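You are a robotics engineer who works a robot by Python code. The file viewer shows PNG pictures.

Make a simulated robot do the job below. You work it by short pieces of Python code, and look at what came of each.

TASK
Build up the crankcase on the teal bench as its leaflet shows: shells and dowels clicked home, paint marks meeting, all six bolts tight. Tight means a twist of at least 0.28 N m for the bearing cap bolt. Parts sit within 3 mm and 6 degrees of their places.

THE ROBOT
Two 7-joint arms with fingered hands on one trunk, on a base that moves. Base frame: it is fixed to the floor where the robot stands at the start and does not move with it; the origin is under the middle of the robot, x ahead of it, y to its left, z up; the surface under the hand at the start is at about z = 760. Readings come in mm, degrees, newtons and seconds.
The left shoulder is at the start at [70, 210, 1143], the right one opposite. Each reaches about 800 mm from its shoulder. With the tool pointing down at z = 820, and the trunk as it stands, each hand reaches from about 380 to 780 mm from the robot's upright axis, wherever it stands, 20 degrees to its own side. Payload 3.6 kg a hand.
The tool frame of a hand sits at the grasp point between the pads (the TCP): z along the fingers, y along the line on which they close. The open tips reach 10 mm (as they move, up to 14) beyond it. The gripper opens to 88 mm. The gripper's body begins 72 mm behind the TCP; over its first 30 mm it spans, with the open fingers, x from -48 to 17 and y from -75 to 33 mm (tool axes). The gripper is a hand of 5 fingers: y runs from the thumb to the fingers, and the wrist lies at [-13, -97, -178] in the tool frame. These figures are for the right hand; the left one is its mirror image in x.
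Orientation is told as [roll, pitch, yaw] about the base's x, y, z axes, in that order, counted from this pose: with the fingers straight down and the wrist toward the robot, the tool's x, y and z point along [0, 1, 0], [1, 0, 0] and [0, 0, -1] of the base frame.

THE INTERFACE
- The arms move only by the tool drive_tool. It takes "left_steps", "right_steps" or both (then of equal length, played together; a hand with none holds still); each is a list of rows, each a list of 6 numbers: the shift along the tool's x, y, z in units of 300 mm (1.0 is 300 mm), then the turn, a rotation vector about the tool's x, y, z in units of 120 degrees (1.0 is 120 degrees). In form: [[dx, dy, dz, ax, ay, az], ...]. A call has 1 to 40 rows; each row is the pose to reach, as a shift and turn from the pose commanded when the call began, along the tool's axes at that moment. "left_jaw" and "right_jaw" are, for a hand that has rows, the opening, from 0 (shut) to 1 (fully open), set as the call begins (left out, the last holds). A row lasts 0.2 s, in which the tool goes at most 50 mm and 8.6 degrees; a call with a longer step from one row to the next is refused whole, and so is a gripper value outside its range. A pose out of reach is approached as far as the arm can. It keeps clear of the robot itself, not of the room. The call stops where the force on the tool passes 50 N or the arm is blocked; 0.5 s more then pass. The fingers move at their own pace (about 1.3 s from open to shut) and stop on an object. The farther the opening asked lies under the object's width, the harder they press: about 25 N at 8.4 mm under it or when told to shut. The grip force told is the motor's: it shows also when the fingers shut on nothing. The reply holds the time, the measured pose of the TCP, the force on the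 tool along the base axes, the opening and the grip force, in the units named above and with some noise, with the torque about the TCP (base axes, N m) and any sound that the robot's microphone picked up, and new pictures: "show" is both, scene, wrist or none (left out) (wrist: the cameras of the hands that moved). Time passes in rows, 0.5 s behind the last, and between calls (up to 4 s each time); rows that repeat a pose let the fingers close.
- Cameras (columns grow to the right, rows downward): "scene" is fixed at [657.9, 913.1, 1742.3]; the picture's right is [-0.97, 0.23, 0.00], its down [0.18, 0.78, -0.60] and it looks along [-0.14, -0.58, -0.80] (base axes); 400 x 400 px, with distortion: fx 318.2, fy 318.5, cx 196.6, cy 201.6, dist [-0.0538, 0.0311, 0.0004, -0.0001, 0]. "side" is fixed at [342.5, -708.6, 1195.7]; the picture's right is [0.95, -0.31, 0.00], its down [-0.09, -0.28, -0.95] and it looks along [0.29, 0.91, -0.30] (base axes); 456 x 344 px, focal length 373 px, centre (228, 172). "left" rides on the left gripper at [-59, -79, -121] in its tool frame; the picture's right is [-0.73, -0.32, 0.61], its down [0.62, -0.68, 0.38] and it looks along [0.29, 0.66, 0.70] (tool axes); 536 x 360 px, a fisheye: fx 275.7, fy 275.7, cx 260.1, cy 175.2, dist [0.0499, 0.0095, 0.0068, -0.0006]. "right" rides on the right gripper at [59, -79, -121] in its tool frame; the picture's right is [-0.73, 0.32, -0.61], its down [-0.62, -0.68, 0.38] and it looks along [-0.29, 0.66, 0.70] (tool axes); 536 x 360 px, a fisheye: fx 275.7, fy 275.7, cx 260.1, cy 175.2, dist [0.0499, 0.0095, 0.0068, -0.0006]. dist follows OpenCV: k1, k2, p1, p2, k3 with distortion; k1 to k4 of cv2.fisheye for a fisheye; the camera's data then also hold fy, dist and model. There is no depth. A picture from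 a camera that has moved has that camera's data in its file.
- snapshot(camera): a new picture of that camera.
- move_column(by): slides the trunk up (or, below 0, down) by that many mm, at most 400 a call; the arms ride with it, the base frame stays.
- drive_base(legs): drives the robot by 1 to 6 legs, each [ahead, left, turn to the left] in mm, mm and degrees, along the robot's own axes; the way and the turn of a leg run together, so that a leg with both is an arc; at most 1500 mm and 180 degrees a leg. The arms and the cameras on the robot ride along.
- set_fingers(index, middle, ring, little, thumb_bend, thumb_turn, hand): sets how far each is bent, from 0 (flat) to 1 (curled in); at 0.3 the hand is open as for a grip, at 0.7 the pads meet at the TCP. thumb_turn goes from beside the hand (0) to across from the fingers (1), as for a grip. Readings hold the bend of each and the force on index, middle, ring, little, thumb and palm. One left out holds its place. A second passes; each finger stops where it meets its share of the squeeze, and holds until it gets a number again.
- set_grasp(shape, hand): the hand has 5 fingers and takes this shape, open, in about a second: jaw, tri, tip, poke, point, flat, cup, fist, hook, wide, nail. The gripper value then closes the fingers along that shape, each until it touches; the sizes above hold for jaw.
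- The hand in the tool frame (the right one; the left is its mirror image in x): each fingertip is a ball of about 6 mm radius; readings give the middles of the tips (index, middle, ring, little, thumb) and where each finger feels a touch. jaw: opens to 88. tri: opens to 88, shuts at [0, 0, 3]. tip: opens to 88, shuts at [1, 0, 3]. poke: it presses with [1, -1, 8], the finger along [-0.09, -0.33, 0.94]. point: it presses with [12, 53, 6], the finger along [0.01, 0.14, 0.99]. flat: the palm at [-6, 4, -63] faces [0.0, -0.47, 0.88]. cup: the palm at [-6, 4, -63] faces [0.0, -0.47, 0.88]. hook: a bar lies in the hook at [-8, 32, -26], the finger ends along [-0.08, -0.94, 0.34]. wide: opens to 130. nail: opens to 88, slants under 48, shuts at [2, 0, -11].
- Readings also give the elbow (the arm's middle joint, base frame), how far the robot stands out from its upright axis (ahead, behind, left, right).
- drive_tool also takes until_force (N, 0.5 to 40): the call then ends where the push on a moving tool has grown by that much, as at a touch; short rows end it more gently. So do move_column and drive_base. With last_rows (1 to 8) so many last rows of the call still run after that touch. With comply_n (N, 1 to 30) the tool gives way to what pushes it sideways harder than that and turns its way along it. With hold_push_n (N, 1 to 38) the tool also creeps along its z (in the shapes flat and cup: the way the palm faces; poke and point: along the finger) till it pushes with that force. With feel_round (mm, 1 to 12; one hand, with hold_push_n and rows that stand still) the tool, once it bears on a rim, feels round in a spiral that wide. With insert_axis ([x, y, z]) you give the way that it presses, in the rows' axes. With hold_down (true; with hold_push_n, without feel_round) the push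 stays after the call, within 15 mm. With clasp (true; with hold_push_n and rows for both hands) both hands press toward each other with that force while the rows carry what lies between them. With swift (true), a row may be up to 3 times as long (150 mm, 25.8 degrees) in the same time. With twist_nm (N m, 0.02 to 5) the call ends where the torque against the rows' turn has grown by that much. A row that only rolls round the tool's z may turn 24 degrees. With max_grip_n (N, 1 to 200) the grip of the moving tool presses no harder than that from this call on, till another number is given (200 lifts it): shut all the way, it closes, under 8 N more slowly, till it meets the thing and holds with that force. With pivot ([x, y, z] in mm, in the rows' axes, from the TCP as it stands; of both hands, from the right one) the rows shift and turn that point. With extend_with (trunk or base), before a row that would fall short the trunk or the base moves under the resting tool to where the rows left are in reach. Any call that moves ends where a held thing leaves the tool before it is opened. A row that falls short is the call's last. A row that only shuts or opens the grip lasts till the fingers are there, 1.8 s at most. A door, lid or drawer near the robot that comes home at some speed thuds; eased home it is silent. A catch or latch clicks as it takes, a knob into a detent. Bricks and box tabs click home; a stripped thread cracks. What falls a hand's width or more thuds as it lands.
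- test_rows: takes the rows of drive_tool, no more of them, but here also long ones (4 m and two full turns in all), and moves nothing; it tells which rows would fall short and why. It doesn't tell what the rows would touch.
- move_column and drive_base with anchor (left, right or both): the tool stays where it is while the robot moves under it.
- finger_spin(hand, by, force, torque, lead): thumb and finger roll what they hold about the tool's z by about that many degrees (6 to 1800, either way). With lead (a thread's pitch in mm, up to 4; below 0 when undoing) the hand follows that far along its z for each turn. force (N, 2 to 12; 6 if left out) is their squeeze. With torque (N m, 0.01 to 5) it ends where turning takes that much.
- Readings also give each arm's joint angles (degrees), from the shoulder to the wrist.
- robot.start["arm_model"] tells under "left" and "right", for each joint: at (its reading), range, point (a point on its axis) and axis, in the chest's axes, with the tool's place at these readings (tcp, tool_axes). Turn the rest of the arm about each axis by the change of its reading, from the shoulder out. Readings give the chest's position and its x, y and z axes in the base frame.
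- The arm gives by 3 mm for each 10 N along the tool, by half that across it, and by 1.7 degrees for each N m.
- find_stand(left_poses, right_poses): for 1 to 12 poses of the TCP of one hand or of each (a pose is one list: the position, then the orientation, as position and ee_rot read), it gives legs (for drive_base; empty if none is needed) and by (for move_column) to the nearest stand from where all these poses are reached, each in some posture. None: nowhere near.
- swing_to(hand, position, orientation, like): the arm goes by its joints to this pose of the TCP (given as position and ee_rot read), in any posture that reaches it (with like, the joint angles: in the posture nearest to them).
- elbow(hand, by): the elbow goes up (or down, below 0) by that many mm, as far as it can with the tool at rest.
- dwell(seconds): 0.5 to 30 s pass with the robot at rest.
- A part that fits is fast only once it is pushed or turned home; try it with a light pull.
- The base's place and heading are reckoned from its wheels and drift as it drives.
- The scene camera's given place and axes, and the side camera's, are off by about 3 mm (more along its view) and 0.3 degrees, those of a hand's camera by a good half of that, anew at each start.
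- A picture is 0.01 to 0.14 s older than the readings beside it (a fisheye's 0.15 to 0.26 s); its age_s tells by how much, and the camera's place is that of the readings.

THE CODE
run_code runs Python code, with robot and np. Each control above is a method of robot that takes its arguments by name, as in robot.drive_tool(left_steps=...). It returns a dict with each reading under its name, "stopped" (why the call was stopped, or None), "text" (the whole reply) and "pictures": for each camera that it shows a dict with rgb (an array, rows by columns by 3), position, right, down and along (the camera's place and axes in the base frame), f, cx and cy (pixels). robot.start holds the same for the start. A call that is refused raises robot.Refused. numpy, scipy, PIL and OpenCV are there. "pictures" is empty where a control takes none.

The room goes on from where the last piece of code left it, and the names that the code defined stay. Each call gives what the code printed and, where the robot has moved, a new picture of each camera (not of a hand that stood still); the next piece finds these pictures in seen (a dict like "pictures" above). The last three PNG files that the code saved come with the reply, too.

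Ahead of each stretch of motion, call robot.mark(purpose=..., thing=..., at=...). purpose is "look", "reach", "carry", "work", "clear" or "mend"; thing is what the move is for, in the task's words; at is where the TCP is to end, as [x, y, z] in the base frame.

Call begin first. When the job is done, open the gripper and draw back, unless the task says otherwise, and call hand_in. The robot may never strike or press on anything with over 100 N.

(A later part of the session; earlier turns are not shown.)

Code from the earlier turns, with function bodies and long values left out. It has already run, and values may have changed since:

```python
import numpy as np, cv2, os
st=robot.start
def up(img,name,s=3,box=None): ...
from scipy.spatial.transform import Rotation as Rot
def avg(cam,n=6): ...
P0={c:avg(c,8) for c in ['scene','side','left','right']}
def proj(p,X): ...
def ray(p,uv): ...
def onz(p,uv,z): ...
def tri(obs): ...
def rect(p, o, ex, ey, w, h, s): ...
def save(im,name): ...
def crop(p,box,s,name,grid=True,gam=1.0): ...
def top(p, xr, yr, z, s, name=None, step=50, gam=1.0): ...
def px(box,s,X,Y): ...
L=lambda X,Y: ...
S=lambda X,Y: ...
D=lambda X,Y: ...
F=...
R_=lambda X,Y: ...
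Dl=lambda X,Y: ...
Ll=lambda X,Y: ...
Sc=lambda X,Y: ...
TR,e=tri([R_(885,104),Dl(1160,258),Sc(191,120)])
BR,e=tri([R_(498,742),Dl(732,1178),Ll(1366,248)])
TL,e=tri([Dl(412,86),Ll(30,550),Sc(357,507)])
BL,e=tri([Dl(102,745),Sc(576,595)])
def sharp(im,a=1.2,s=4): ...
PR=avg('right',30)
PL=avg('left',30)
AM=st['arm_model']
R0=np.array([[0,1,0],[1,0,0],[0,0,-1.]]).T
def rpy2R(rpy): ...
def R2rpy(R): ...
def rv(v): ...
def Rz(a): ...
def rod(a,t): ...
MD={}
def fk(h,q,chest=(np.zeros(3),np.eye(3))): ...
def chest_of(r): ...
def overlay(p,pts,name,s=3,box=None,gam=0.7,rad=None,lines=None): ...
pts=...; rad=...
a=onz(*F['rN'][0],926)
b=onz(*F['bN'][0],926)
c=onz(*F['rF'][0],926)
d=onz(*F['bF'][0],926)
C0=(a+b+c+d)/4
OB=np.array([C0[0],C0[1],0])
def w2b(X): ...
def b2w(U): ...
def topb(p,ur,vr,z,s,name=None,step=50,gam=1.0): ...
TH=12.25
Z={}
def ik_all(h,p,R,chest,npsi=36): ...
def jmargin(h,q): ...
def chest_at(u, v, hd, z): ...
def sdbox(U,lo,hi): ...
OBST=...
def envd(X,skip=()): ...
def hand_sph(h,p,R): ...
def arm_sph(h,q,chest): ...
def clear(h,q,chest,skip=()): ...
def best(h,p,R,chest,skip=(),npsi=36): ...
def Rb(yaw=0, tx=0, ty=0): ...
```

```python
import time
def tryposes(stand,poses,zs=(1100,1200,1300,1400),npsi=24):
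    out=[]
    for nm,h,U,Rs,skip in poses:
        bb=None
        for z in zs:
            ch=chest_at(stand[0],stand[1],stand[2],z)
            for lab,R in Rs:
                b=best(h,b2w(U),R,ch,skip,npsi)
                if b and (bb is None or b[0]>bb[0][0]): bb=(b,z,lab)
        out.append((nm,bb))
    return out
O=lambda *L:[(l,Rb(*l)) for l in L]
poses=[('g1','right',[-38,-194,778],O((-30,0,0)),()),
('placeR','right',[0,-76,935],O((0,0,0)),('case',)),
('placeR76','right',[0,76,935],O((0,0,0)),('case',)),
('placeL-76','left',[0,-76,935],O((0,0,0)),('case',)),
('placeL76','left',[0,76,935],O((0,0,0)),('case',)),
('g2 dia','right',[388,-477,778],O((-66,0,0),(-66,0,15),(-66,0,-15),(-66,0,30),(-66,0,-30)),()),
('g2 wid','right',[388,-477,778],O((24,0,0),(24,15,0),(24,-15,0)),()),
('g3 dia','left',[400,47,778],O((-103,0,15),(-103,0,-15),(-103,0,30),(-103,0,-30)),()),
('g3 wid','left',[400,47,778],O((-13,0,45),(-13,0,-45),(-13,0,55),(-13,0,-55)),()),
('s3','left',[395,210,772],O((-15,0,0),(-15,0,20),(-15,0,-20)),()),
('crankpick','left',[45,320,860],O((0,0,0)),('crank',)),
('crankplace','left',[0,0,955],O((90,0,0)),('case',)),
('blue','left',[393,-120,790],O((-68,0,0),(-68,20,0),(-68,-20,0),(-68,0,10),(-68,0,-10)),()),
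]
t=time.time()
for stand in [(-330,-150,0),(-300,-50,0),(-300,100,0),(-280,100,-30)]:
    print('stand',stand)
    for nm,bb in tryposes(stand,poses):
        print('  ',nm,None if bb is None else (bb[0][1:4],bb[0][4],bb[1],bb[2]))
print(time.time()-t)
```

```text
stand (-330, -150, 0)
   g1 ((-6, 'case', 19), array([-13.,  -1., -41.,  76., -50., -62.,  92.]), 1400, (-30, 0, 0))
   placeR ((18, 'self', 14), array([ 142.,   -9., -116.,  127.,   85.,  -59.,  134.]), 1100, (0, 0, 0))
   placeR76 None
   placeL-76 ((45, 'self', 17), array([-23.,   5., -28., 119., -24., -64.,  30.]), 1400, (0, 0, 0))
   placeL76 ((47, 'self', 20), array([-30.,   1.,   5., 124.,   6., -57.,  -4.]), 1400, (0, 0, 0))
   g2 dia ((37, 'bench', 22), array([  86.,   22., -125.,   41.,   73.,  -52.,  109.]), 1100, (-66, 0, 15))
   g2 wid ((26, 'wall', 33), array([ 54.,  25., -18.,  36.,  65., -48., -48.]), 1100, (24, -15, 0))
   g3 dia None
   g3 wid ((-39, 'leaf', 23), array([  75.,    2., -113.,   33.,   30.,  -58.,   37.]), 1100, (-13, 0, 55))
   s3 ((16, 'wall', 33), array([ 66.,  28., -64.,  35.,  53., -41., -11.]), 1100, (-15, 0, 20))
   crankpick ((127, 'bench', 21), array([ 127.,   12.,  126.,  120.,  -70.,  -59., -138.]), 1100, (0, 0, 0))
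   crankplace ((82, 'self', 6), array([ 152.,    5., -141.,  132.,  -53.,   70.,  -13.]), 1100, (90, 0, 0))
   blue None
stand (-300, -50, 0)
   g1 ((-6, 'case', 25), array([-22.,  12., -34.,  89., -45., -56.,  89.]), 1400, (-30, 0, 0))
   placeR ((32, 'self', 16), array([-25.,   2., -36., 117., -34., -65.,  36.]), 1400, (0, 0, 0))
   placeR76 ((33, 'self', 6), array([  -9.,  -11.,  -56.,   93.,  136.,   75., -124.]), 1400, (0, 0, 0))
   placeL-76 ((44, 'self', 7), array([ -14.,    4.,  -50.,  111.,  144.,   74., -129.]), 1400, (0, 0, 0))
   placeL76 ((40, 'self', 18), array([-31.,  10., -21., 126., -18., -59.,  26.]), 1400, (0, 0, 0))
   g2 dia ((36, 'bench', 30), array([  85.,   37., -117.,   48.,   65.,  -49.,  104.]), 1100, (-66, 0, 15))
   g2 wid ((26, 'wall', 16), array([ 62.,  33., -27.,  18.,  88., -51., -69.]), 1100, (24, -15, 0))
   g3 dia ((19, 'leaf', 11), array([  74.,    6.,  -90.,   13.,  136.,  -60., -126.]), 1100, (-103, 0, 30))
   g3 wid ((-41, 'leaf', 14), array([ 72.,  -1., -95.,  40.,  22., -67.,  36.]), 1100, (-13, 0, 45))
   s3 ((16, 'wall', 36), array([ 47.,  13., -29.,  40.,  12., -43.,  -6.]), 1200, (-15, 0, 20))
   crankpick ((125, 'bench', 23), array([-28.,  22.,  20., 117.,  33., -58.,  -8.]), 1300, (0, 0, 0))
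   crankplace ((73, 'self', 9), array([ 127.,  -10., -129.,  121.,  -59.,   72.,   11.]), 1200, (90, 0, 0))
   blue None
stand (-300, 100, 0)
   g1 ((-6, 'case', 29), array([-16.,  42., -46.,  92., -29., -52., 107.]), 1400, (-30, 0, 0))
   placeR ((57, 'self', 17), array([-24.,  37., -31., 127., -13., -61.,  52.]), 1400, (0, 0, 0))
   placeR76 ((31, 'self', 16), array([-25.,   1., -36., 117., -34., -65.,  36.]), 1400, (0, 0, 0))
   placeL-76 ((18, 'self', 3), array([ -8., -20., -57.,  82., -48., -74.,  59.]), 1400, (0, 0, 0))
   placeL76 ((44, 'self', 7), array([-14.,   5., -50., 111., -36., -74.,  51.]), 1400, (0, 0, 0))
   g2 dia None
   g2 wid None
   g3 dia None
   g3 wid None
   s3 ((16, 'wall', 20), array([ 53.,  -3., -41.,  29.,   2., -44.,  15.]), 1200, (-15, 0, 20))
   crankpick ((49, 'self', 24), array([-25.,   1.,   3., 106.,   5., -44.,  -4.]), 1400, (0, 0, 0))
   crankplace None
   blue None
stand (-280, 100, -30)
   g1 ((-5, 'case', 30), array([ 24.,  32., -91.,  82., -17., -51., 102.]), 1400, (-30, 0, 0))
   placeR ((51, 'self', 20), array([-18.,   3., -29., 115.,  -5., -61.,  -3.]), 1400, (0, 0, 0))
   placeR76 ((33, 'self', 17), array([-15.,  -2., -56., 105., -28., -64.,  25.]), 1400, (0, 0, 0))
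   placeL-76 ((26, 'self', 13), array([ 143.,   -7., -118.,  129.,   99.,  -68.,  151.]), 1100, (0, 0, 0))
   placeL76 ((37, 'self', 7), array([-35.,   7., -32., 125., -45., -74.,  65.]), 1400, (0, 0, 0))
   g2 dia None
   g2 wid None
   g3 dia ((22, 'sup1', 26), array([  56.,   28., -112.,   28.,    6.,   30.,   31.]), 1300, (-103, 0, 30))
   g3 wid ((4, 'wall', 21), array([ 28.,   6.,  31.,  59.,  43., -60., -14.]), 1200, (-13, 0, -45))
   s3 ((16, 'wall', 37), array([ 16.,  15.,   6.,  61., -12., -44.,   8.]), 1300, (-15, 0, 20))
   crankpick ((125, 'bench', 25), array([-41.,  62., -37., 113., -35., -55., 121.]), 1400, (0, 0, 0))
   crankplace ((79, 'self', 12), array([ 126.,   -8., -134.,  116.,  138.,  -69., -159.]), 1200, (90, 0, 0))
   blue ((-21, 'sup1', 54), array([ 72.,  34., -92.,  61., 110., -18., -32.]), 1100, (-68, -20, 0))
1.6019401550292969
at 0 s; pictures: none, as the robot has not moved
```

```python
from scipy.optimize import least_squares, minimize
def shell_mesh(Ro=22,t=2,w=18,n=16):
    # local: x across the diameter, y along the axis, z up; hollow side up; origin on the axis
    a=np.linspace(0,np.pi,n+1);Q=[]
    P=lambda r,a_,y:[r*np.cos(a_),y,-r*np.sin(a_)]
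    for i in range(n):
        for r in (Ro,Ro-t): Q.append([P(r,a[i],-w/2),P(r,a[i+1],-w/2),P(r,a[i+1],w/2),P(r,a[i],w/2)])
        for y in (-w/2,w/2): Q.append([P(Ro,a[i],y),P(Ro,a[i+1],y),P(Ro-t,a[i+1],y),P(Ro-t,a[i],y)])
    for a_ in (0,np.pi): Q.append([P(Ro,a_,-w/2),P(Ro-t,a_,-w/2),P(Ro-t,a_,w/2),P(Ro,a_,w/2)])
    return np.array(Q)
def shell_lines(Ro=22,t=2,w=18):
    a=np.linspace(0,np.pi,25);Ls=[]
    arc=lambda r,y:np.c_[r*np.cos(a),np.full_like(a,y),-r*np.sin(a)]
    for y in (-w/2,w/2): Ls+=[arc(Ro,y),arc(Ro-t,y)]
    for x in (Ro,Ro-t,-Ro,-Ro+t): Ls.append(np.array([[x,-w/2,0],[x,w/2,0]]))
    return Ls
def xf(Ls,p,R): return [np.asarray(l)@R.T+p for l in Ls]
def sil(p,Q,box,ss=6,blur=0.7):
    x0,y0,x1,y1=box;im=np.zeros(((y1-y0)*ss,(x1-x0)*ss),np.uint8)
    uv=((proj(p,Q.reshape(-1,3))-[x0,y0]+.5)*ss-.5).reshape(len(Q),-1,2)
    for q in np.round(uv*16).astype(np.int32): cv2.fillConvexPoly(im,q,255,8,4)
    im=cv2.erode(im,np.array([[0,1,0],[1,1,1],[0,1,0]],np.uint8))/510.+im/510.
    return cv2.GaussianBlur(cv2.resize(im,(x1-x0,y1-y0),interpolation=cv2.INTER_AREA),(0,0),blur)
def bbox(p,X,m=8):
    uv=proj(p,np.reshape(X,(-1,3)));H,W=p['rgb'].shape[:2]
    return (int(max(0,uv[:,0].min()-m)),int(max(0,uv[:,1].min()-m)),int(min(W,uv[:,0].max()+m)),int(min(H,uv[:,1].max()+m)))
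def m_gold(im):
    f=im.astype(float);return np.clip((f[...,0]-f[...,2]+45)/100,0,1)
def fit_sil(views,mesh,x0,steps,mfun,m=10,prior=None):
    Q=mesh(x0);bx=[bbox(p,Q,m) for p in views]
    Ms=[(mfun[i] if isinstance(mfun,list) else mfun)(p['rgb'][b[1]:b[3],b[0]:b[2]]) for i,(p,b) in enumerate(zip(views,bx))]
    x0=np.array(x0,float);steps=np.array(steps,float)
    def res(d,bl):
        Q=mesh(x0+d*steps);r=[(sil(p,Q,b,blur=bl)-(cv2.GaussianBlur(M,(0,0),np.sqrt(bl**2-.6)) if bl>1 else M)).ravel() for p,b,M in zip(views,bx,Ms)]
        return np.concatenate(r+[d*(0.02 if prior is None else np.array(prior))])
    d=np.zeros(len(x0))
    for bl,hh in ((2.5,1.),(0.8,.4)):
        for it in range(10):
            r=res(d,bl);J=np.array([(res(d+e*hh,bl)-res(d-e*hh,bl))/(2*hh) for e in np.eye(len(d))]).T
            s=np.linalg.lstsq(J,-r,rcond=None)[0];s=s/max(1,np.abs(s).max()/3);d=d+s
            if np.abs(s).max()<.03: break
    return x0+d*steps,np.sum(res(d,.8)**2)
def shell_pose(x): return np.array(x[:3]),Rz(x[3])@rv([0,x[4],0])@rv([x[5] if len(x)>5 else 0,0,0])
def multi(views,Ls,name,h=420,m=14,gam=0.8):
    ims=[]
    for p in views:
        b=bbox(p,np.vstack(Ls),m);s=max(2,int(h/max(b[3]-b[1],(b[2]-b[0])*.8)))
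        a=overlay(p,None,None,s,b,gam,lines=Ls);c=crop(p,b,s,None,False,gam)
        ims.append(np.vstack([a,c]))
    Hh=max(i.shape[0] for i in ims)
    save(np.hstack([np.pad(i,((0,Hh-i.shape[0]),(0,4),(0,0))) for i in ims]),name)
ms=lambda x:shell_mesh()@(Rz(x[2])).T+[x[0],x[1],782]
for v in ([PL],[P0['side']],[PL,P0['side']]):
    x,e=fit_sil(v,ms,[463,100,-18],[1,1,2],m_gold);print(x,e)
G1=x
multi([PL,P0['side']],xf(shell_lines(),[x[0],x[1],782],Rz(x[2])),'a.png')
for z in (1142,1250,1350):
    ch=(np.array([3,0,z]),np.eye(3))
    print(z,best('left',[G1[0],G1[1],776],Rz(G1[2])@R0,ch),best('left',b2w([0,-76,935]),Rb(),ch,('case',)),best('left',b2w([0,-76,990]),Rb(),ch,('case',)))
```

```text
[456.84965045 104.20371218 -17.46065844] 12.885754287478592
[456.26140582 103.76839182 -16.29969959] 10.308842137177228
[456.64682023 104.12322497 -16.64186308] 23.7179920029545
1142 (np.float64(5.2371547618055825), 8, 'case', 9, array([  97.,   32., -138.,  118.,   22.,  -49.,  108.])) (np.float64(18.294578542254715), 178, 'self', 15, array([ 118.,   57., -129.,  128., -127.,   66.,  -86.])) (np.float64(19.365422527764622), 175, 'self', 16, array([-41., 130.,  38., 128.,  66., -59.,  93.]))
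1250 (np.float64(8.31506122724607), 11, 'case', 20, array([ -3.,   2., -13., 101.,   3., -61.,  -3.])) (np.float64(21.573758595767323), 178, 'self', 18, array([  96.,   54., -126.,  122.,   34.,  -63.,  102.])) (np.float64(19.754029776845684), 178, 'self', 16, array([ 108.,   56., -128.,  126.,   43.,  -65.,   98.]))
1350 (np.float64(8.252414568319077), 11, 'case', 23, array([ -1.,   0., -13.,  79.,   4., -41.,  -6.])) (24.0, 181, 'self', 22, array([  78.,   50., -122.,  110.,   21.,  -59.,  107.])) (np.float64(23.51923766929057), 179, 'self', 20, array([  88.,   53., -124.,  117.,   28.,  -61.,  105.]))
at 0 s; pictures: a.png
```

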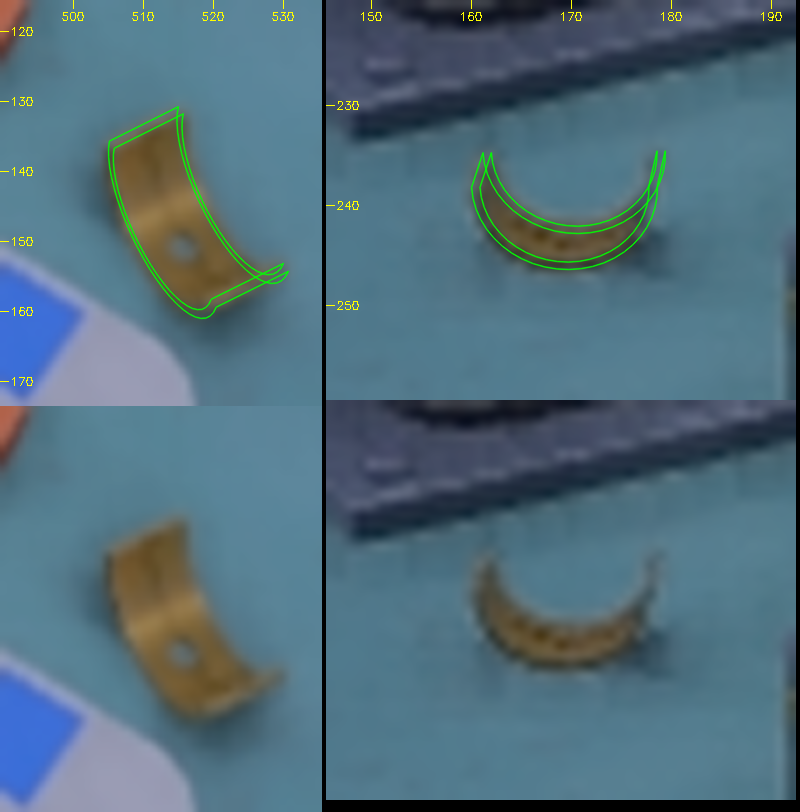

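```python
from scipy.spatial.transform import Slerp
last=st;CMD={};LOG=[]
def upd(r):
    global last
    last=r;LOG.append({k:v for k,v in r.items() if k!='pictures'});return r
def meas(h,r=None):
    r=r or last;return np.array(r[h+'_position'],float),rpy2R(r[h+'_ee_rot'])
CAMT={'left':np.array([-59,-79,-121.]),'right':np.array([59,-79,-121.])}
CAMR={}
for h in ['left','right']:
    p,R=meas(h,st);q=st['pictures'][h];CAMT[h]=R.T@(q['position']-p);M=R.T@np.c_[q['right'],q['down'],q['along']];u,_,vt=np.linalg.svd(M);CAMR[h]=u@vt;print(CAMT[h],CAMR[h].T.round(3))
    CMD[h]=(p,R)
def show(r,hs=('left','right'),extra=False):
    print('t',r['clock'],'stopped:',r['stopped'])
    for h in hs:
        p,R=meas(h,r)
        print(h,'pos',p,'bench',w2b(p).round(1),'rot',r[h+'_ee_rot'],'F',r[h+'_force'],'T',r[h+'_torque'],'w',r[h+'_gripper_width'],'gf',r[h+'_finger_force'],'ff',r[h+'_finger forces'],'\n   q',r[h+'_joint angles'],'clear',np.round(clear(h,np.array(r[h+'_joint angles']),chest_of(r))[0]),clear(h,np.array(r[h+'_joint angles']),chest_of(r))[1])
        if extra: print('   tips',r[h+'_fingertips'],'bend',r[h+'_bend'])
    known=set(st.keys())|{'pictures'}
    for k in r:
        if k not in known: print('  ',k,':',r[k])
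def dense(start,wps,rnd=40,N=60):
    P=[start[0]]+[np.array(w[0],float) for w in wps];Rs=[start[1]]+[w[1] for w in wps]
    ps=[];qs=[]
    for i in range(len(P)-1):
        t=np.linspace(0,1,N,endpoint=False);ps.append(P[i]+np.outer(t,P[i+1]-P[i]))
        qs.append(Slerp([0,1],Rot.from_matrix([Rs[i],Rs[i+1]]))(t).as_quat())
    ps=np.vstack(ps+[P[-1][None]]);qs=np.vstack(qs+[Rot.from_matrix(Rs[-1]).as_quat()[None]])
    for i in range(1,len(qs)):
        if qs[i]@qs[i-1]<0: qs[i]*=-1
    for i in range(1,len(P)-1):   # round the corners
        k=i*N;a=int(np.clip(rnd/max(np.linalg.norm(P[i]-P[i-1]),1e-6),0,.45)*N);b=int(np.clip(rnd/max(np.linalg.norm(P[i+1]-P[i]),1e-6),0,.45)*N)
        if a>0 and b>0:
            t=np.linspace(0,1,a+b+1)[:,None]
            for A in (ps,qs): A[k-a:k+b+1]=(1-t)**2*A[k-a]+2*t*(1-t)*A[k]+t*t*A[k+b]
    return ps,qs/np.linalg.norm(qs,axis=1)[:,None]
def plan(start,wps,v=42,w=7.8,n=None,rnd=40,ease=True):
    ps,qs=dense(start,wps,rnd);Rr=Rot.from_quat(qs)
    ds=np.maximum(np.linalg.norm(np.diff(ps,axis=0),axis=1)/v,np.degrees((Rr[:-1].inv()*Rr[1:]).magnitude())/w)+1e-7
    s=np.r_[0,np.cumsum(ds)]
    def prof(n):
        k=np.arange(n)+.5;wt=np.minimum(1,np.minimum((k+.5)/2,(n-k+.3)/2.6)) if ease else np.ones(n);return wt
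    m=1
    while prof(m).sum()<s[-1]-1e-3: m+=1
    if n is not None: m=max(m,n)
    c=np.cumsum(prof(m));c=c/c[-1]*s[-1];c[-1]=s[-1]
    P=np.c_[[np.interp(c,s,ps[:,i]) for i in range(3)]].T
    Rm=Slerp(s,Rr)(np.clip(c,0,s[-1])).as_matrix()
    return list(zip(P,Rm))
def rows(start,path):
    p0,Rs=start
    return [list(map(float,np.r_[Rs.T@(p-p0)/300,np.degrees(Rot.from_matrix(Rs.T@R).as_rotvec())/120])) for p,R in path]
def track(h,q0,chest,path,skip=()):
    q=np.array(q0,float);worst=(1e9,'',0);rg=MD[h]['rg'];jm=1e9;err=0
    for i,(p,R) in enumerate(path):
        for it in range(12):
            pp,RR,P,A=fk(h,q,chest);e=np.r_[(p-pp)/300,Rot.from_matrix(R@RR.T).as_rotvec()]
            J=np.vstack([np.cross(A,pp-P).T/300,A.T]);mg=np.minimum(q-rg[:,0],rg[:,1]-q)
            Wi=np.diag(np.clip(mg/20,0.02,1));dq=Wi@J.T@np.linalg.solve(J@Wi@J.T+1e-5*np.eye(6),e)
            dq=np.degrees(dq);dq/=max(1,np.abs(dq).max()/10);q=np.clip(q+dq,rg[:,0],rg[:,1])
            if np.abs(e).max()<1e-3: break
        err=max(err,np.linalg.norm(e)*300);c,k=clear(h,q,chest,skip);jm=min(jm,jmargin(h,q))
        if c<worst[0]: worst=(round(c),k,i)
    return dict(worst=worst,jm=round(jm),err=round(err,1),q=q.round())
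def go(left=None,right=None,lj=None,rj=None,v=42,w=7.8,n=None,hold=0,dry=False,rnd=40,ease=True,skip=(),quiet=False,**kw):
    W={'left':left,'right':right};hs=[h for h in W if W[h] is not None]
    m=max(len(plan(CMD[h],W[h],v,w,n,rnd,ease)) for h in hs)
    paths={h:plan(CMD[h],W[h],v,w,m,rnd,ease) for h in hs}
    for h in hs: paths[h]+= [paths[h][-1]]*hold
    a={h+'_steps':rows(CMD[h],paths[h]) for h in hs}
    if dry:
        for h in hs: print(h,len(paths[h]),track(h,last[h+'_joint angles'],chest_of(last),paths[h],skip))
        if len(paths[hs[0]])<=40: print(robot.test_rows(**a)['text'])
        return
    if lj is not None: a['left_jaw']=float(lj)
    if rj is not None: a['right_jaw']=float(rj)
    r=upd(robot.drive_tool(**a,**kw))
    for h in hs:
        p,R=meas(h);pc,Rc=paths[h][-1]
        if r['stopped'] or 'hold_push_n' in kw or 'comply_n' in kw or np.linalg.norm(p-pc)>6: CMD[h]=(p,R)
        else: CMD[h]=(pc,Rc)
    if not quiet: show(r,hs)
    return r
VIEWS=[]
def look(h,n=6,keep=True):
    p=avg(h,n);p['cam']=h;p['t']=last['clock']
    if h in CAMR:
        M=np.c_[p['right'],p['down'],p['along']];u,_,vt=np.linalg.svd(M);R=u@vt@CAMR[h].T
        p['tool']=(p['position']-R@CAMT[h],R);p['tips']=np.array(last[h+'_fingertips'])
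    if keep: VIEWS.append(p);p['id']=len(VIEWS)-1
    return p
for h,q in (('left',PL),('right',PR)):
    q['cam']=h;M=np.c_[q['right'],q['down'],q['along']];u,_,vt=np.linalg.svd(M);R=u@vt@CAMR[h].T
    q['tool']=(q['position']-R@CAMT[h],R);q['tips']=np.array(st[h+'_fingertips']);print(q['tool'][0],R2rpy(R));VIEWS.append(q)
RG1=Rz(-17)@R0@rv([0,10,0]);print(RG1@[13,-97,-178])
robot.mark(purpose='reach',thing='gold bearing shell',at=[456.6,104.1,775])
r=upd(robot.move_column(by=200,anchor='both'));show(r);print(r['text'])
r=upd(robot.set_grasp(shape='tip',hand='left'));show(r,['left'],True)
for h in CMD: CMD[h]=meas(h)
go(left=[([430,200,1050],Rz(-8)@R0)],dry=True)
```

```text
[ -58.70887017  -79.01839931 -119.62261966] [[-0.725 -0.322  0.609]
 [ 0.625 -0.68   0.384]
 [ 0.291  0.659  0.694]]
[  58.71103194  -78.31124031 -120.86121946] [[-0.724  0.324 -0.609]
 [-0.625 -0.681  0.381]
 [-0.291  0.657  0.696]]
[ 428.2  375.6 1083.6] [-1.00000000e-01  2.00000000e-01  6.69655849e-15]
[ 554.9  -78.2 1097.7] [1.00000000e-01 1.00000000e-01 3.95705729e-15]
[-98.05549919  11.04436484 177.55320635]
t 3.5 stopped: None
left pos [ 428.1  375.6 1082.2] bench [ -18.9   83.4 1082.2] rot [-0.1, 0.2, 0.0] F [-0.4, -0.1, -0.9] T [0.02, 0.0, -0.01] w 87.9 gf 0.0 ff [0.0, 0.1, 0.0, 0.1, 0.0, 0.0] 
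   q [-25.9, 74.3, 17.5, 125.9, 52.9, -59.4, 35.4] clear 175.0 case
right pos [ 554.7  -78.4 1096.7] bench [   8.5 -387.1 1096.7] rot [0.0, 0.1, 0.0] F [0.1, 0.3, 0.3] T [0.0, 0.01, 0.0] w 87.7 gf 0.1 ff [0.0, 0.0, 0.0, 0.0, 0.0, 0.0] 
   q [93.0, 32.6, -106.1, 105.4, 50.3, -68.0, 85.1] clear 211.0 self
clock: 3.5
left_position: [428.1, 375.6, 1082.2]
left_ee_rot: [-0.1, 0.2, 0.0]
left_force: [-0.4, -0.1, -0.9]
left_torque: [0.02, 0.0, -0.01]
left_gripper_width: 87.9
left_finger_force: 0.0
left_shape: jaw
left_bend: [0.3, 0.3, 0.3, 0.3, 0.3, 0.97]
left_finger forces: [0.0, 0.1, 0.0, 0.1, 0.0, 0.0]
left_fingertips: [[-4.2, 48.7, 0.5], [8.8, 49.6, 3.8], [22.2, 49.8, -0.1], [35.5, 47.9, -16.4], [-0.2, -49.9, 1.5]]
left_joint angles: [-25.9, 74.3, 17.5, 125.9, 52.9, -59.4, 35.4]
left_elbow: [60.7, 508.7, 1262.5]
right_position: [554.7, -78.4, 1096.7]
right_ee_rot: [0.0, 0.1, 0.0]
right_force: [0.1, 0.3, 0.3]
right_torque: [0.0, 0.01, 0.0]
right_gripper_width: 87.7
right_finger_force: 0.1
right_shape: jaw
right_bend: [0.3, 0.3, 0.3, 0.3, 0.3, 0.97]
right_finger forces: [0.0, 0.0, 0.0, 0.0, 0.0, 0.0]
right_fingertips: [[5.0, 49.6, 1.6], [-9.0, 50.4, 2.8], [-22.9, 50.4, -0.1], [-35.4, 47.7, -15.4], [-0.3, -49.7, 0.5]]
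right_joint angles: [93.0, 32.6, -106.1, 105.4, 50.3, -68.0, 85.1]
right_elbow: [343.8, -351.0, 1349.1]
trunk travel left (down, up): [-879.0, 61.0]
robot x, y, heading: [2.2, 0.5, -0.0]
stands out: [619.0, 267.0, 582.0, 418.0]
chest position: [3.1, 1.9, 1342.8]
chest axes: [[1.0, 0.0, -0.0023], [0.0, 1.0, -0.001], [0.0023, 0.001, 1.0]]
t 4.4 stopped: None
left pos [ 428.3  375.6 1082.7] bench [ -18.7   83.3 1082.7] rot [-0.1, 0.2, 0.0] F [-0.1, 0.4, 0.4] T [-0.02, 0.01, -0.03] w 85.7 gf 0.1 ff [0.0, 0.0, 0.0, 0.0, 0.0, 0.1] 
   q [-25.9, 74.3, 17.6, 125.9, 52.9, -59.5, 35.4] clear 176.0 case
   tips [[0.2, 47.5, 1.6], [8.3, -3.2, -35.5], [21.0, -5.4, -42.0], [30.5, -7.6, -47.8], [-0.2, -49.9, 1.5]] bend [0.31, 0.9, 0.92, 0.93, 0.33, 0.97]
left 6 {'worst': (136, 'self', 5), 'jm': 1, 'err': np.float64(0.4), 'q': array([ 19.,  54., -34., 134.,  30., -80.,  47.])}
every row is in reach
left fingertips at the last pose, as now bent (base frame): [[476.0, 192.0, 1049.0], [426.0, 207.0, 1087.0], [425.0, 220.0, 1093.0], [425.0, 229.0, 1099.0], [379.0, 206.0, 1049.0]]
at 4 s; pictures: scene, side
```

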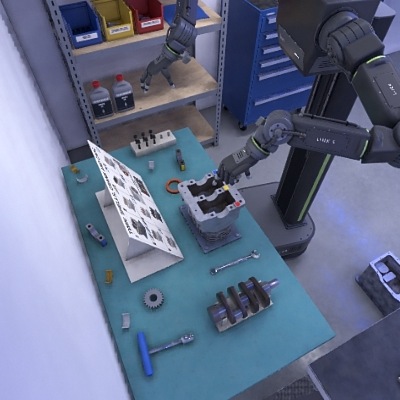

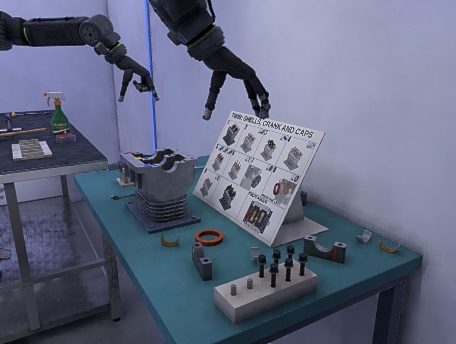

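```python
PAIRS={'left':[],'right':[]}
_look=look
def look(h,n=6,keep=True):
    p=_look(h,n,keep)
    if h in PAIRS:
        pp,R=meas(h);PAIRS[h].append((R.T@(p['position']-pp),R.T@np.c_[p['right'],p['down'],p['along']]));p['read']=(pp,R)
    return p
look('left')
wp=[([448,150,1010],Rz(-10)@R0@rv([0,5,0]))]
go(left=wp,dry=True)
go(left=wp,lj=64/88)
v1=look('left')
wp=[([456.6,104.1,850],RG1)]
go(left=wp,dry=True)
crop(v1,(0,0,536,360),3,'a.png')
print([x[0].round(2) for x in PAIRS['left']])
```

```text
left 8 {'worst': (112, 'case', 7), 'jm': 0, 'err': np.float64(0.4), 'q': array([ 32.,  46., -57., 126.,  20., -81.,  53.])}
every row is in reach
left fingertips at the last pose, as now bent (base frame): [[494.0, 141.0, 1009.0], [444.0, 154.0, 1047.0], [444.0, 167.0, 1054.0], [444.0, 175.0, 1061.0], [397.0, 157.0, 1009.0]]
t 7.3 stopped: None
left pos [ 446.5  148.7 1011.1] bench [ -49.  -142.3 1011.1] rot [5.2, -0.1, -9.9] F [0.3, 0.9, -0.3] T [0.02, 0.02, 0.0] w 62.2 gf 0.0 ff [0.1, 0.1, 0.0, 0.1, 0.0, 0.0] 
   q [33.6, 47.0, -58.6, 126.7, 19.8, -81.3, 54.4] clear 114.0 case
   left joints allow a turn about the tool's z of : [220.0, 0.0]
left 6 {'worst': (49, 'case', 5), 'jm': 1, 'err': np.float64(0.3), 'q': array([ 19.,  29., -58.,  98.,  -1., -61.,  43.])}
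every row is in reach
left fingertips at the last pose, as now bent (base frame): [[492.0, 92.0, 848.0], [453.0, 105.0, 891.0], [453.0, 117.0, 899.0], [455.0, 125.0, 907.0], [420.0, 114.0, 848.0]]
[array([ -57.61,  -78.52, -120.43]), array([ -58.92,  -79.85, -119.37])]
at 7 s; pictures: scene, left, side, a.png
```

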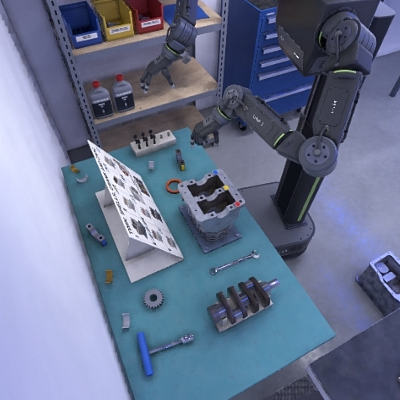

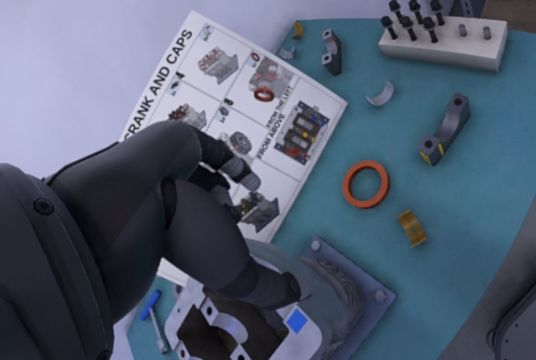

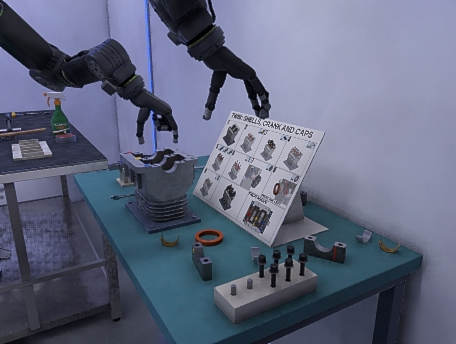

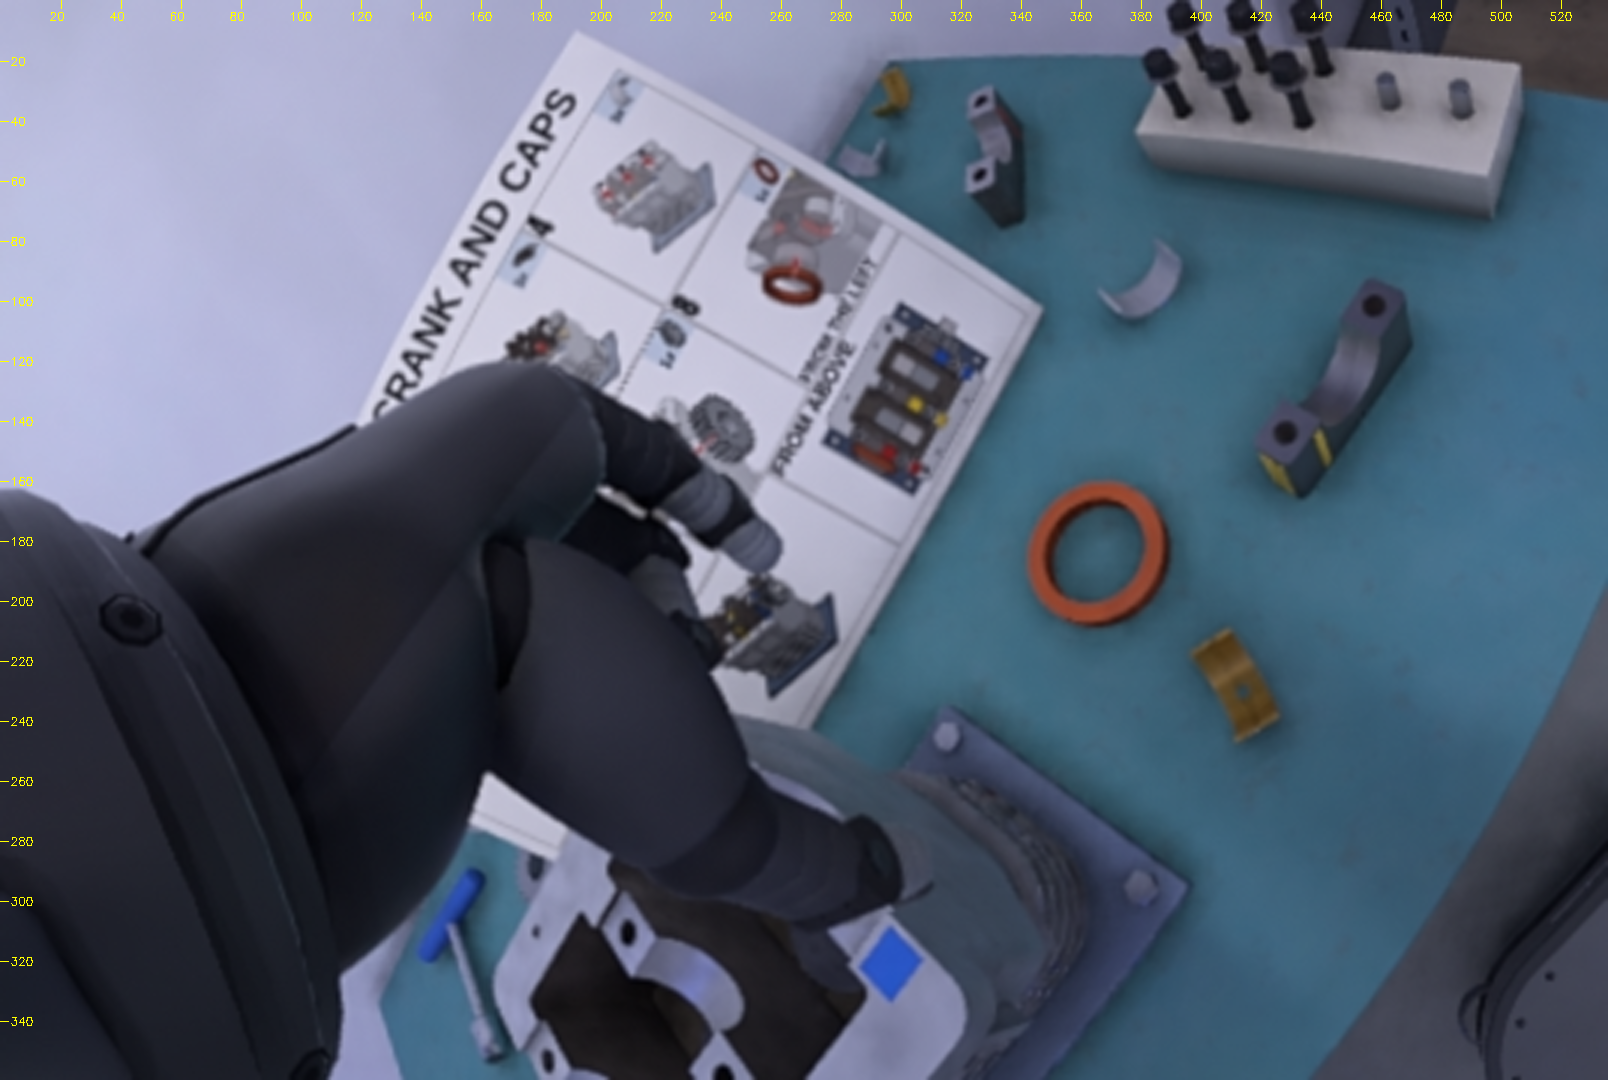

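```python
print(v1['tool'][0],R2rpy(v1['tool'][1]),CMD['left'][0],R2rpy(CMD['left'][1]))
print(VIEWS[2]['tool'][0],R2rpy(VIEWS[2]['tool'][1]))
go(left=[([456.6,104.1,850],RG1)])
v2=look('left')
print(v2['tool'][0],R2rpy(v2['tool'][1]),CMD['left'][0],R2rpy(CMD['left'][1]))
ms5=lambda x:shell_mesh(x[4],2,x[5])@(Rz(x[2])).T+[x[0],x[1],x[3]]
for v in ([v1],[v2],[v1,v2]):
    x,e=fit_sil(v,ms,G1,[1,1,2],m_gold);print(x,e)
x,e=fit_sil([PL,v1,v2,P0['side']],ms5,list(G1)+[782,22,18],[1,1,2,1,.5,.5],m_gold);print(x,e)
multi([v1,v2,P0['side']],xf(shell_lines(x[4],2,x[5]),[x[0],x[1],x[3]],Rz(x[2])),'a.png')
crop(v2,(0,0,536,360),3,'b.png')
```

```text
[ 445.18317706  148.38530726 1010.32815856] [ 5.06448154  0.14445732 -9.95771261] [ 448.  150. 1010.] [ 5.00000000e+00 -1.27222187e-14 -1.00000000e+01]
[ 428.52525295  376.68820134 1083.31474693] [-0.16786664  0.28468696  0.09507856]
t 8.9 stopped: None
left pos [455.9 103.6 850.4] bench [ -49.4 -188.3  850.4] rot [10.2, -0.2, -16.8] F [-0.8, -0.1, 0.1] T [-0.04, -0.02, 0.01] w 62.2 gf 0.1 ff [0.0, 0.0, 0.0, 0.1, 0.0, 0.0] 
   q [27.3, 32.6, -70.4, 98.4, 0.5, -61.9, 54.0] clear 50.0 case
   left joints allow a turn about the tool's z of : [170.0, -30.0]
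[455.88632513 102.483431   851.45807568] [  9.8840689   -0.09232346 -16.71498242] [456.6 104.1 850. ] [ 10.   0. -17.]
[454.77994656 102.99263477 -17.80066129] 19.135526778180164
[456.18782815 102.03019896 -17.30162933] 72.32814269129443
[455.9183427  102.22571401 -17.80106094] 101.4644644264559
[456.91900002 102.59622701 -17.51197968 779.57938377  21.3592123
  19.53158953] 94.02126886969648
at 9 s; pictures: scene, left, side, a.png, b.png
```

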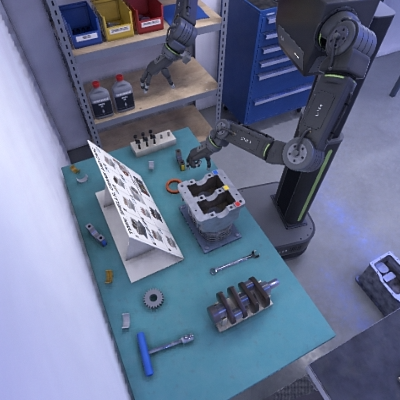

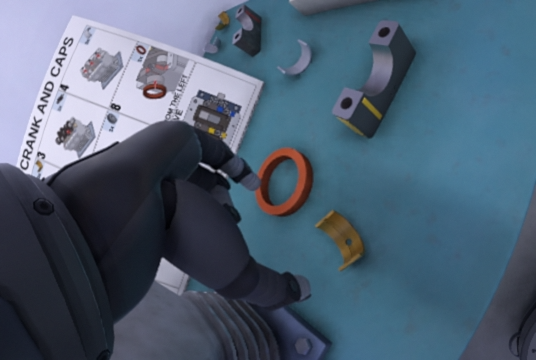

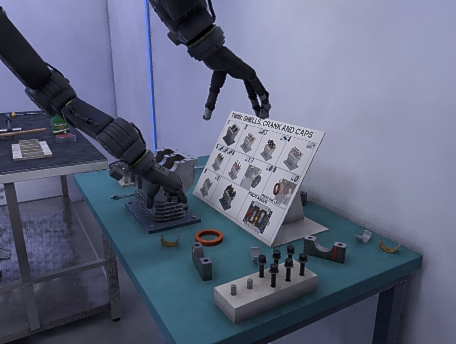

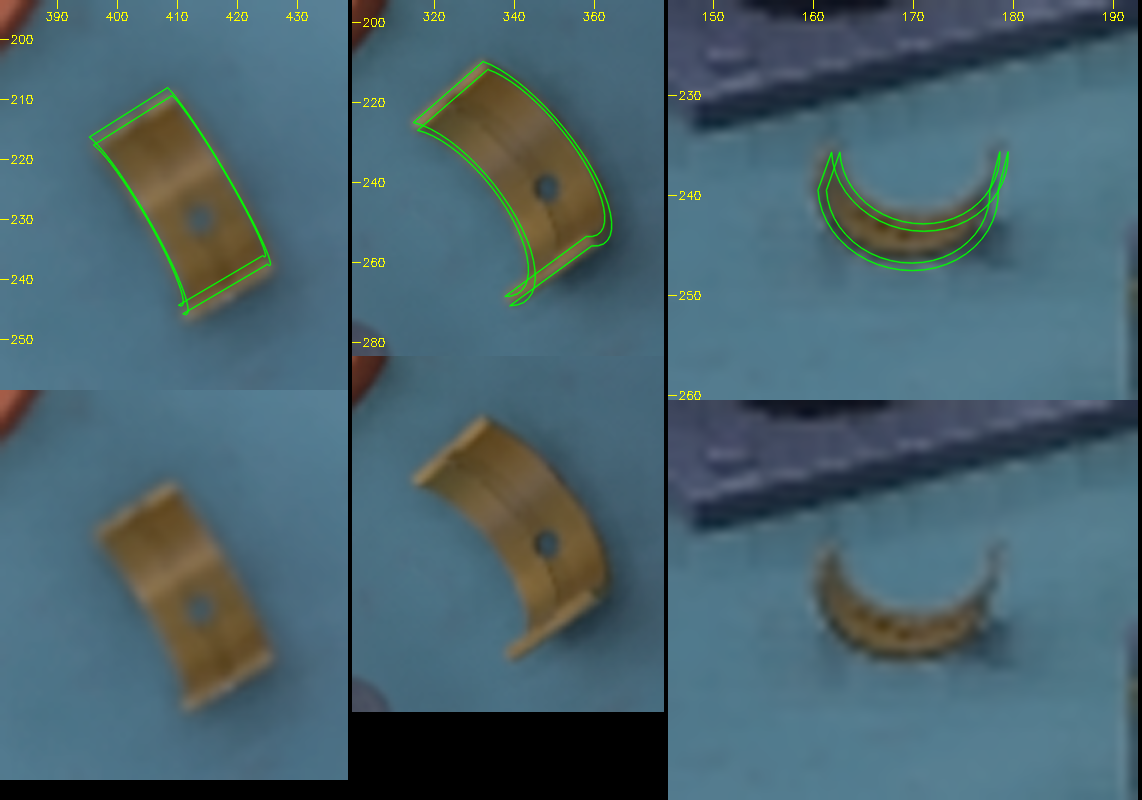

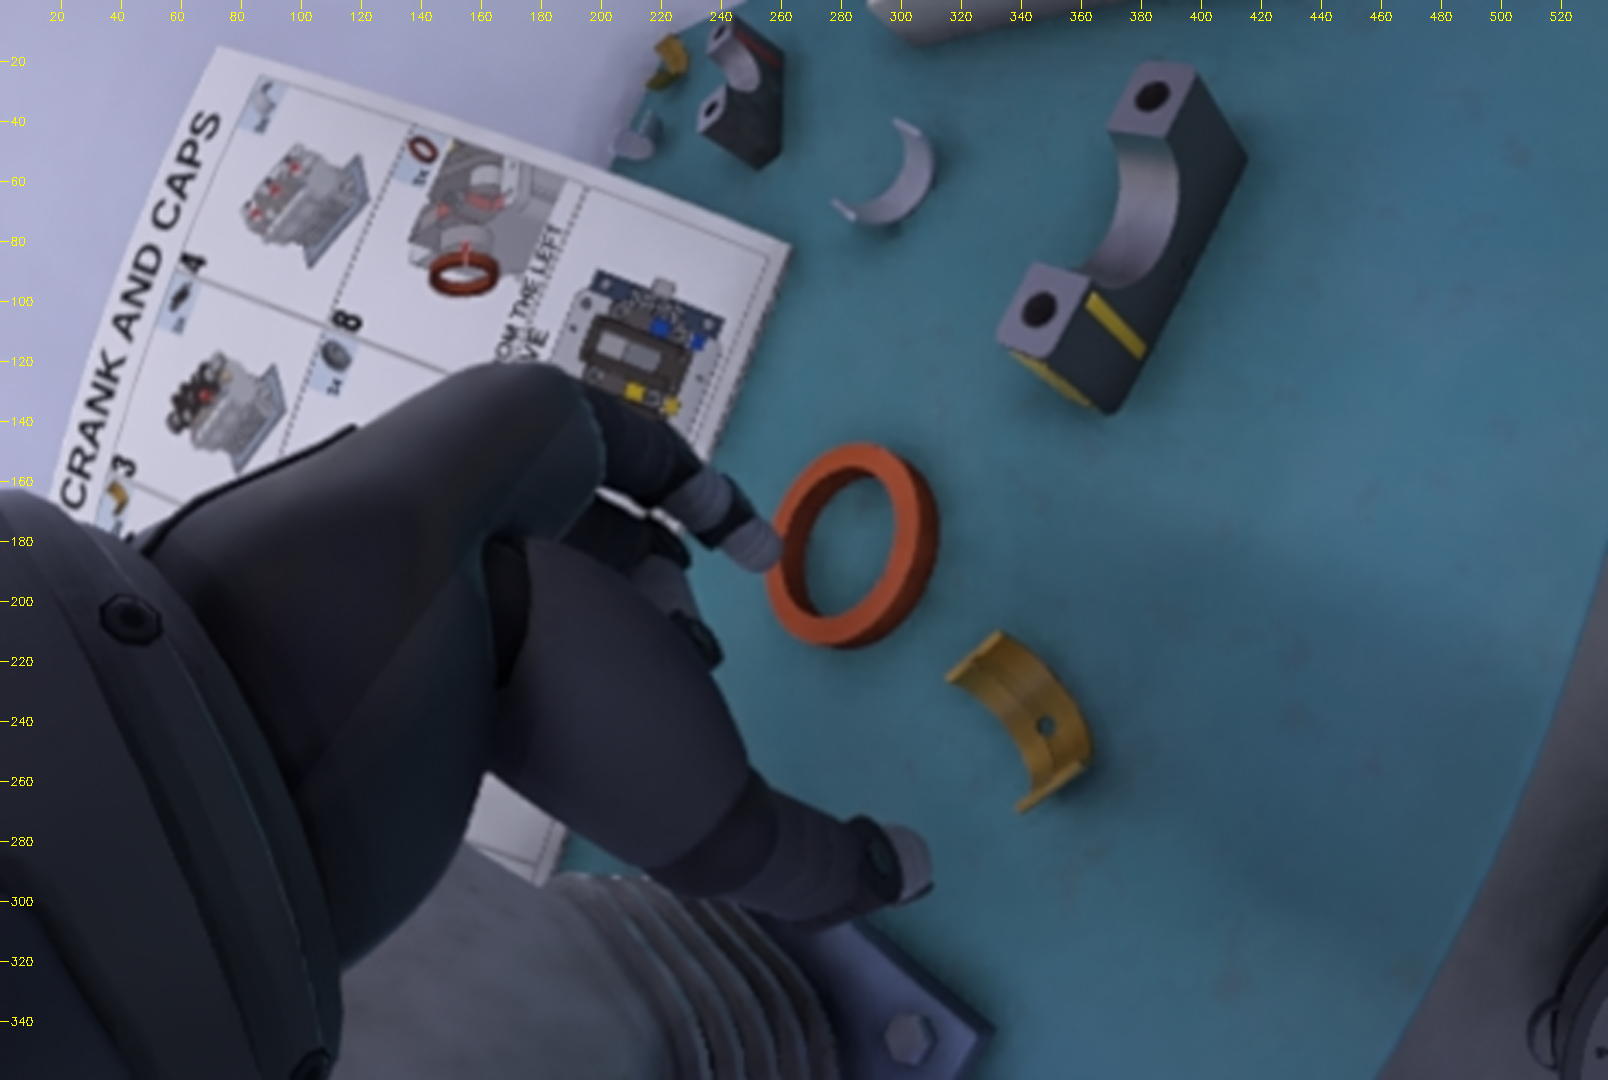

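```python
for i in range(4):
    p=robot.snapshot(camera='left')['pictures']['left'];print(p['position'],p['right'],p['along'],p['age_s'])
p=seen['left'];print(p['position'],p['right'],p['along'],p['age_s'])
print([x[0].round(2) for x in PAIRS['left']])
for r in LOG: print(r['clock'],r['right_position'],r['right_ee_rot'],r['right_joint angles'],r['chest position'])
for i in range(2):
    p=robot.snapshot(camera='right')['pictures']['right'];print(p['position'],p['right'],p['along'],p['age_s'])
print(last['text'])
for r in [st]+LOG:
    p,R,_,_=fk('left',r['left_joint angles'],chest_of(r));print(r['clock'],(np.array(r['left_position'])-p).round(1),(R2rpy(R)-r['left_ee_rot']).round(2))
```

```text
[357.5  50.2 959.1] [-0.4826 -0.4913 -0.7251] [ 0.7485  0.1985 -0.6328] 0.195
[357.5  50.2 959.1] [-0.4826 -0.4913 -0.7251] [ 0.7485  0.1985 -0.6328] 0.195
[357.5  50.2 959.1] [-0.4826 -0.4913 -0.7251] [ 0.7485  0.1985 -0.6328] 0.195
[357.5  50.2 959.1] [-0.4826 -0.4913 -0.7251] [ 0.7485  0.1985 -0.6328] 0.195
[357.5  50.2 959.1] [-0.4826 -0.4913 -0.7251] [ 0.7485  0.1985 -0.6328] 0.195
[array([ -57.61,  -78.52, -120.43]), array([ -58.92,  -79.85, -119.37]), array([ -59.01,  -78.39, -121.34])]
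3.5 [554.7, -78.4, 1096.7] [0.0, 0.1, 0.0] [93.0, 32.6, -106.1, 105.4, 50.3, -68.0, 85.1] [3.1, 1.9, 1342.8]
4.4 [554.7, -78.4, 1097.2] [0.0, 0.1, 0.0] [93.1, 32.6, -106.1, 105.5, 50.4, -68.0, 85.1] [3.1, 2.0, 1342.8]
7.3 [554.5, -79.9, 1097.2] [0.0, 0.1, 0.0] [93.2, 32.6, -106.0, 105.6, 50.4, -68.2, 85.2] [3.2, 1.3, 1342.9]
8.9 [554.5, -80.2, 1097.3] [0.1, 0.1, 0.0] [93.1, 32.6, -106.1, 105.6, 50.3, -68.1, 85.2] [3.2, 0.9, 1343.2]
[ 475.9  -21.2 1217.7] [ 0.3239 -0.7253  0.6075] [ 0.6561 -0.2904 -0.6966] 0.206
[ 475.9  -21.2 1217.7] [ 0.3239 -0.7253  0.6075] [ 0.6561 -0.2904 -0.6966] 0.206
clock: 8.9
left_position: [455.9, 103.6, 850.4]
left_ee_rot: [10.2, -0.2, -16.8]
left_force: [-0.8, -0.1, 0.1]
left_torque: [-0.04, -0.02, 0.01]
left_gripper_width: 62.2
left_finger_force: 0.1
left_shape: tip
left_bend: [0.41, 0.93, 0.95, 0.96, 0.4, 1.0]
left_finger forces: [0.0, 0.0, 0.0, 0.1, 0.0, 0.0]
left_fingertips: [[0.4, 38.3, 2.2], [8.3, -2.9, -39.8], [21.0, -7.0, -46.1], [30.1, -6.4, -52.0], [-0.3, -37.6, 1.4]]
left_joint angles: [27.3, 32.6, -70.4, 98.4, 0.5, -61.9, 54.0]
left_elbow: [202.7, 352.0, 1105.1]
right_position: [554.5, -80.2, 1097.3]
right_ee_rot: [0.1, 0.1, 0.0]
right_force: [0.5, -0.3, 0.1]
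right_torque: [0.03, 0.01, -0.01]
right_gripper_width: 87.7
right_finger_force: 0.0
right_shape: jaw
right_bend: [0.3, 0.3, 0.3, 0.3, 0.3, 0.97]
right_finger forces: [0.0, 0.1, 0.0, 0.1, 0.0, 0.0]
right_fingertips: [[5.0, 49.6, 1.6], [-9.0, 50.4, 2.8], [-22.9, 50.4, -0.1], [-35.4, 47.7, -15.4], [-0.3, -49.7, 0.5]]
right_joint angles: [93.1, 32.6, -106.1, 105.6, 50.3, -68.1, 85.2]
right_elbow: [343.4, -349.7, 1350.4]
left joints allow a turn about the tool's z of: [170.0, -30.0]
trunk travel left (down, up): [-879.0, 61.0]
robot x, y, heading: [2.2, 0.5, -0.0]
stands out: [619.0, 267.0, 425.0, 419.0]
chest position: [3.2, 0.9, 1343.2]
chest axes: [[1.0, 0.0, -0.0027], [0.0, 1.0, 0.0], [0.0027, 0.0, 1.0]]
0.0 [ 2.8  2.3 -0.2] [ 0.15 -0.29  0.01]
3.5 [ 2.1  0.9 -0.1] [ 0.01 -0.18 -0.01]
4.4 [ 2.2  0.4 -0. ] [ 0.07 -0.19  0.05]
7.3 [ 2.4  0.3 -0.5] [ 0.02 -0.04 -0.09]
8.9 [ 2.6  0.5 -1.3] [-0.04 -0.06 -0.01]
at 9 s; pictures: none, as the robot has not moved
```

```python
NOMT={'left':np.array([-59,-79,-121.]),'right':np.array([59,-79,-121.])}
def toolcam(p):
    h=p['cam'];q=dict(p);q['position']=CAMT[h];q['right'],q['down'],q['along']=CAMR[h].T;return q
CAMT['left']=np.array([-58.7,-79,-120.5]);CAMT['right']=np.array([58.9,-78.7,-120.7])
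def tipov(p,idx=(0,4),s=8):
    q=toolcam(p);Ls=[];ims=[]
    for i in idx:
        c=p['tips'][i];d=c-q['position'];d/=np.linalg.norm(d);a=np.cross(d,[0,0,1]);a/=np.linalg.norm(a);b=np.cross(d,a);t=np.linspace(0,2*np.pi,40)
        ln=c+6*(np.outer(np.cos(t),a)+np.outer(np.sin(t),b));u=proj(q,c)[0].astype(int)
        ims.append(overlay(q,[c],None,s,(u[0]-28,u[1]-25,u[0]+22,u[1]+25),0.7,lines=[ln]))
    return np.hstack(ims)
save(np.vstack([np.hstack([tipov(v2),tipov(VIEWS[2])]),np.hstack([tipov(PL),tipov(PR)])]),'a.png')
```

```text
at 9 s; pictures: a.png
```

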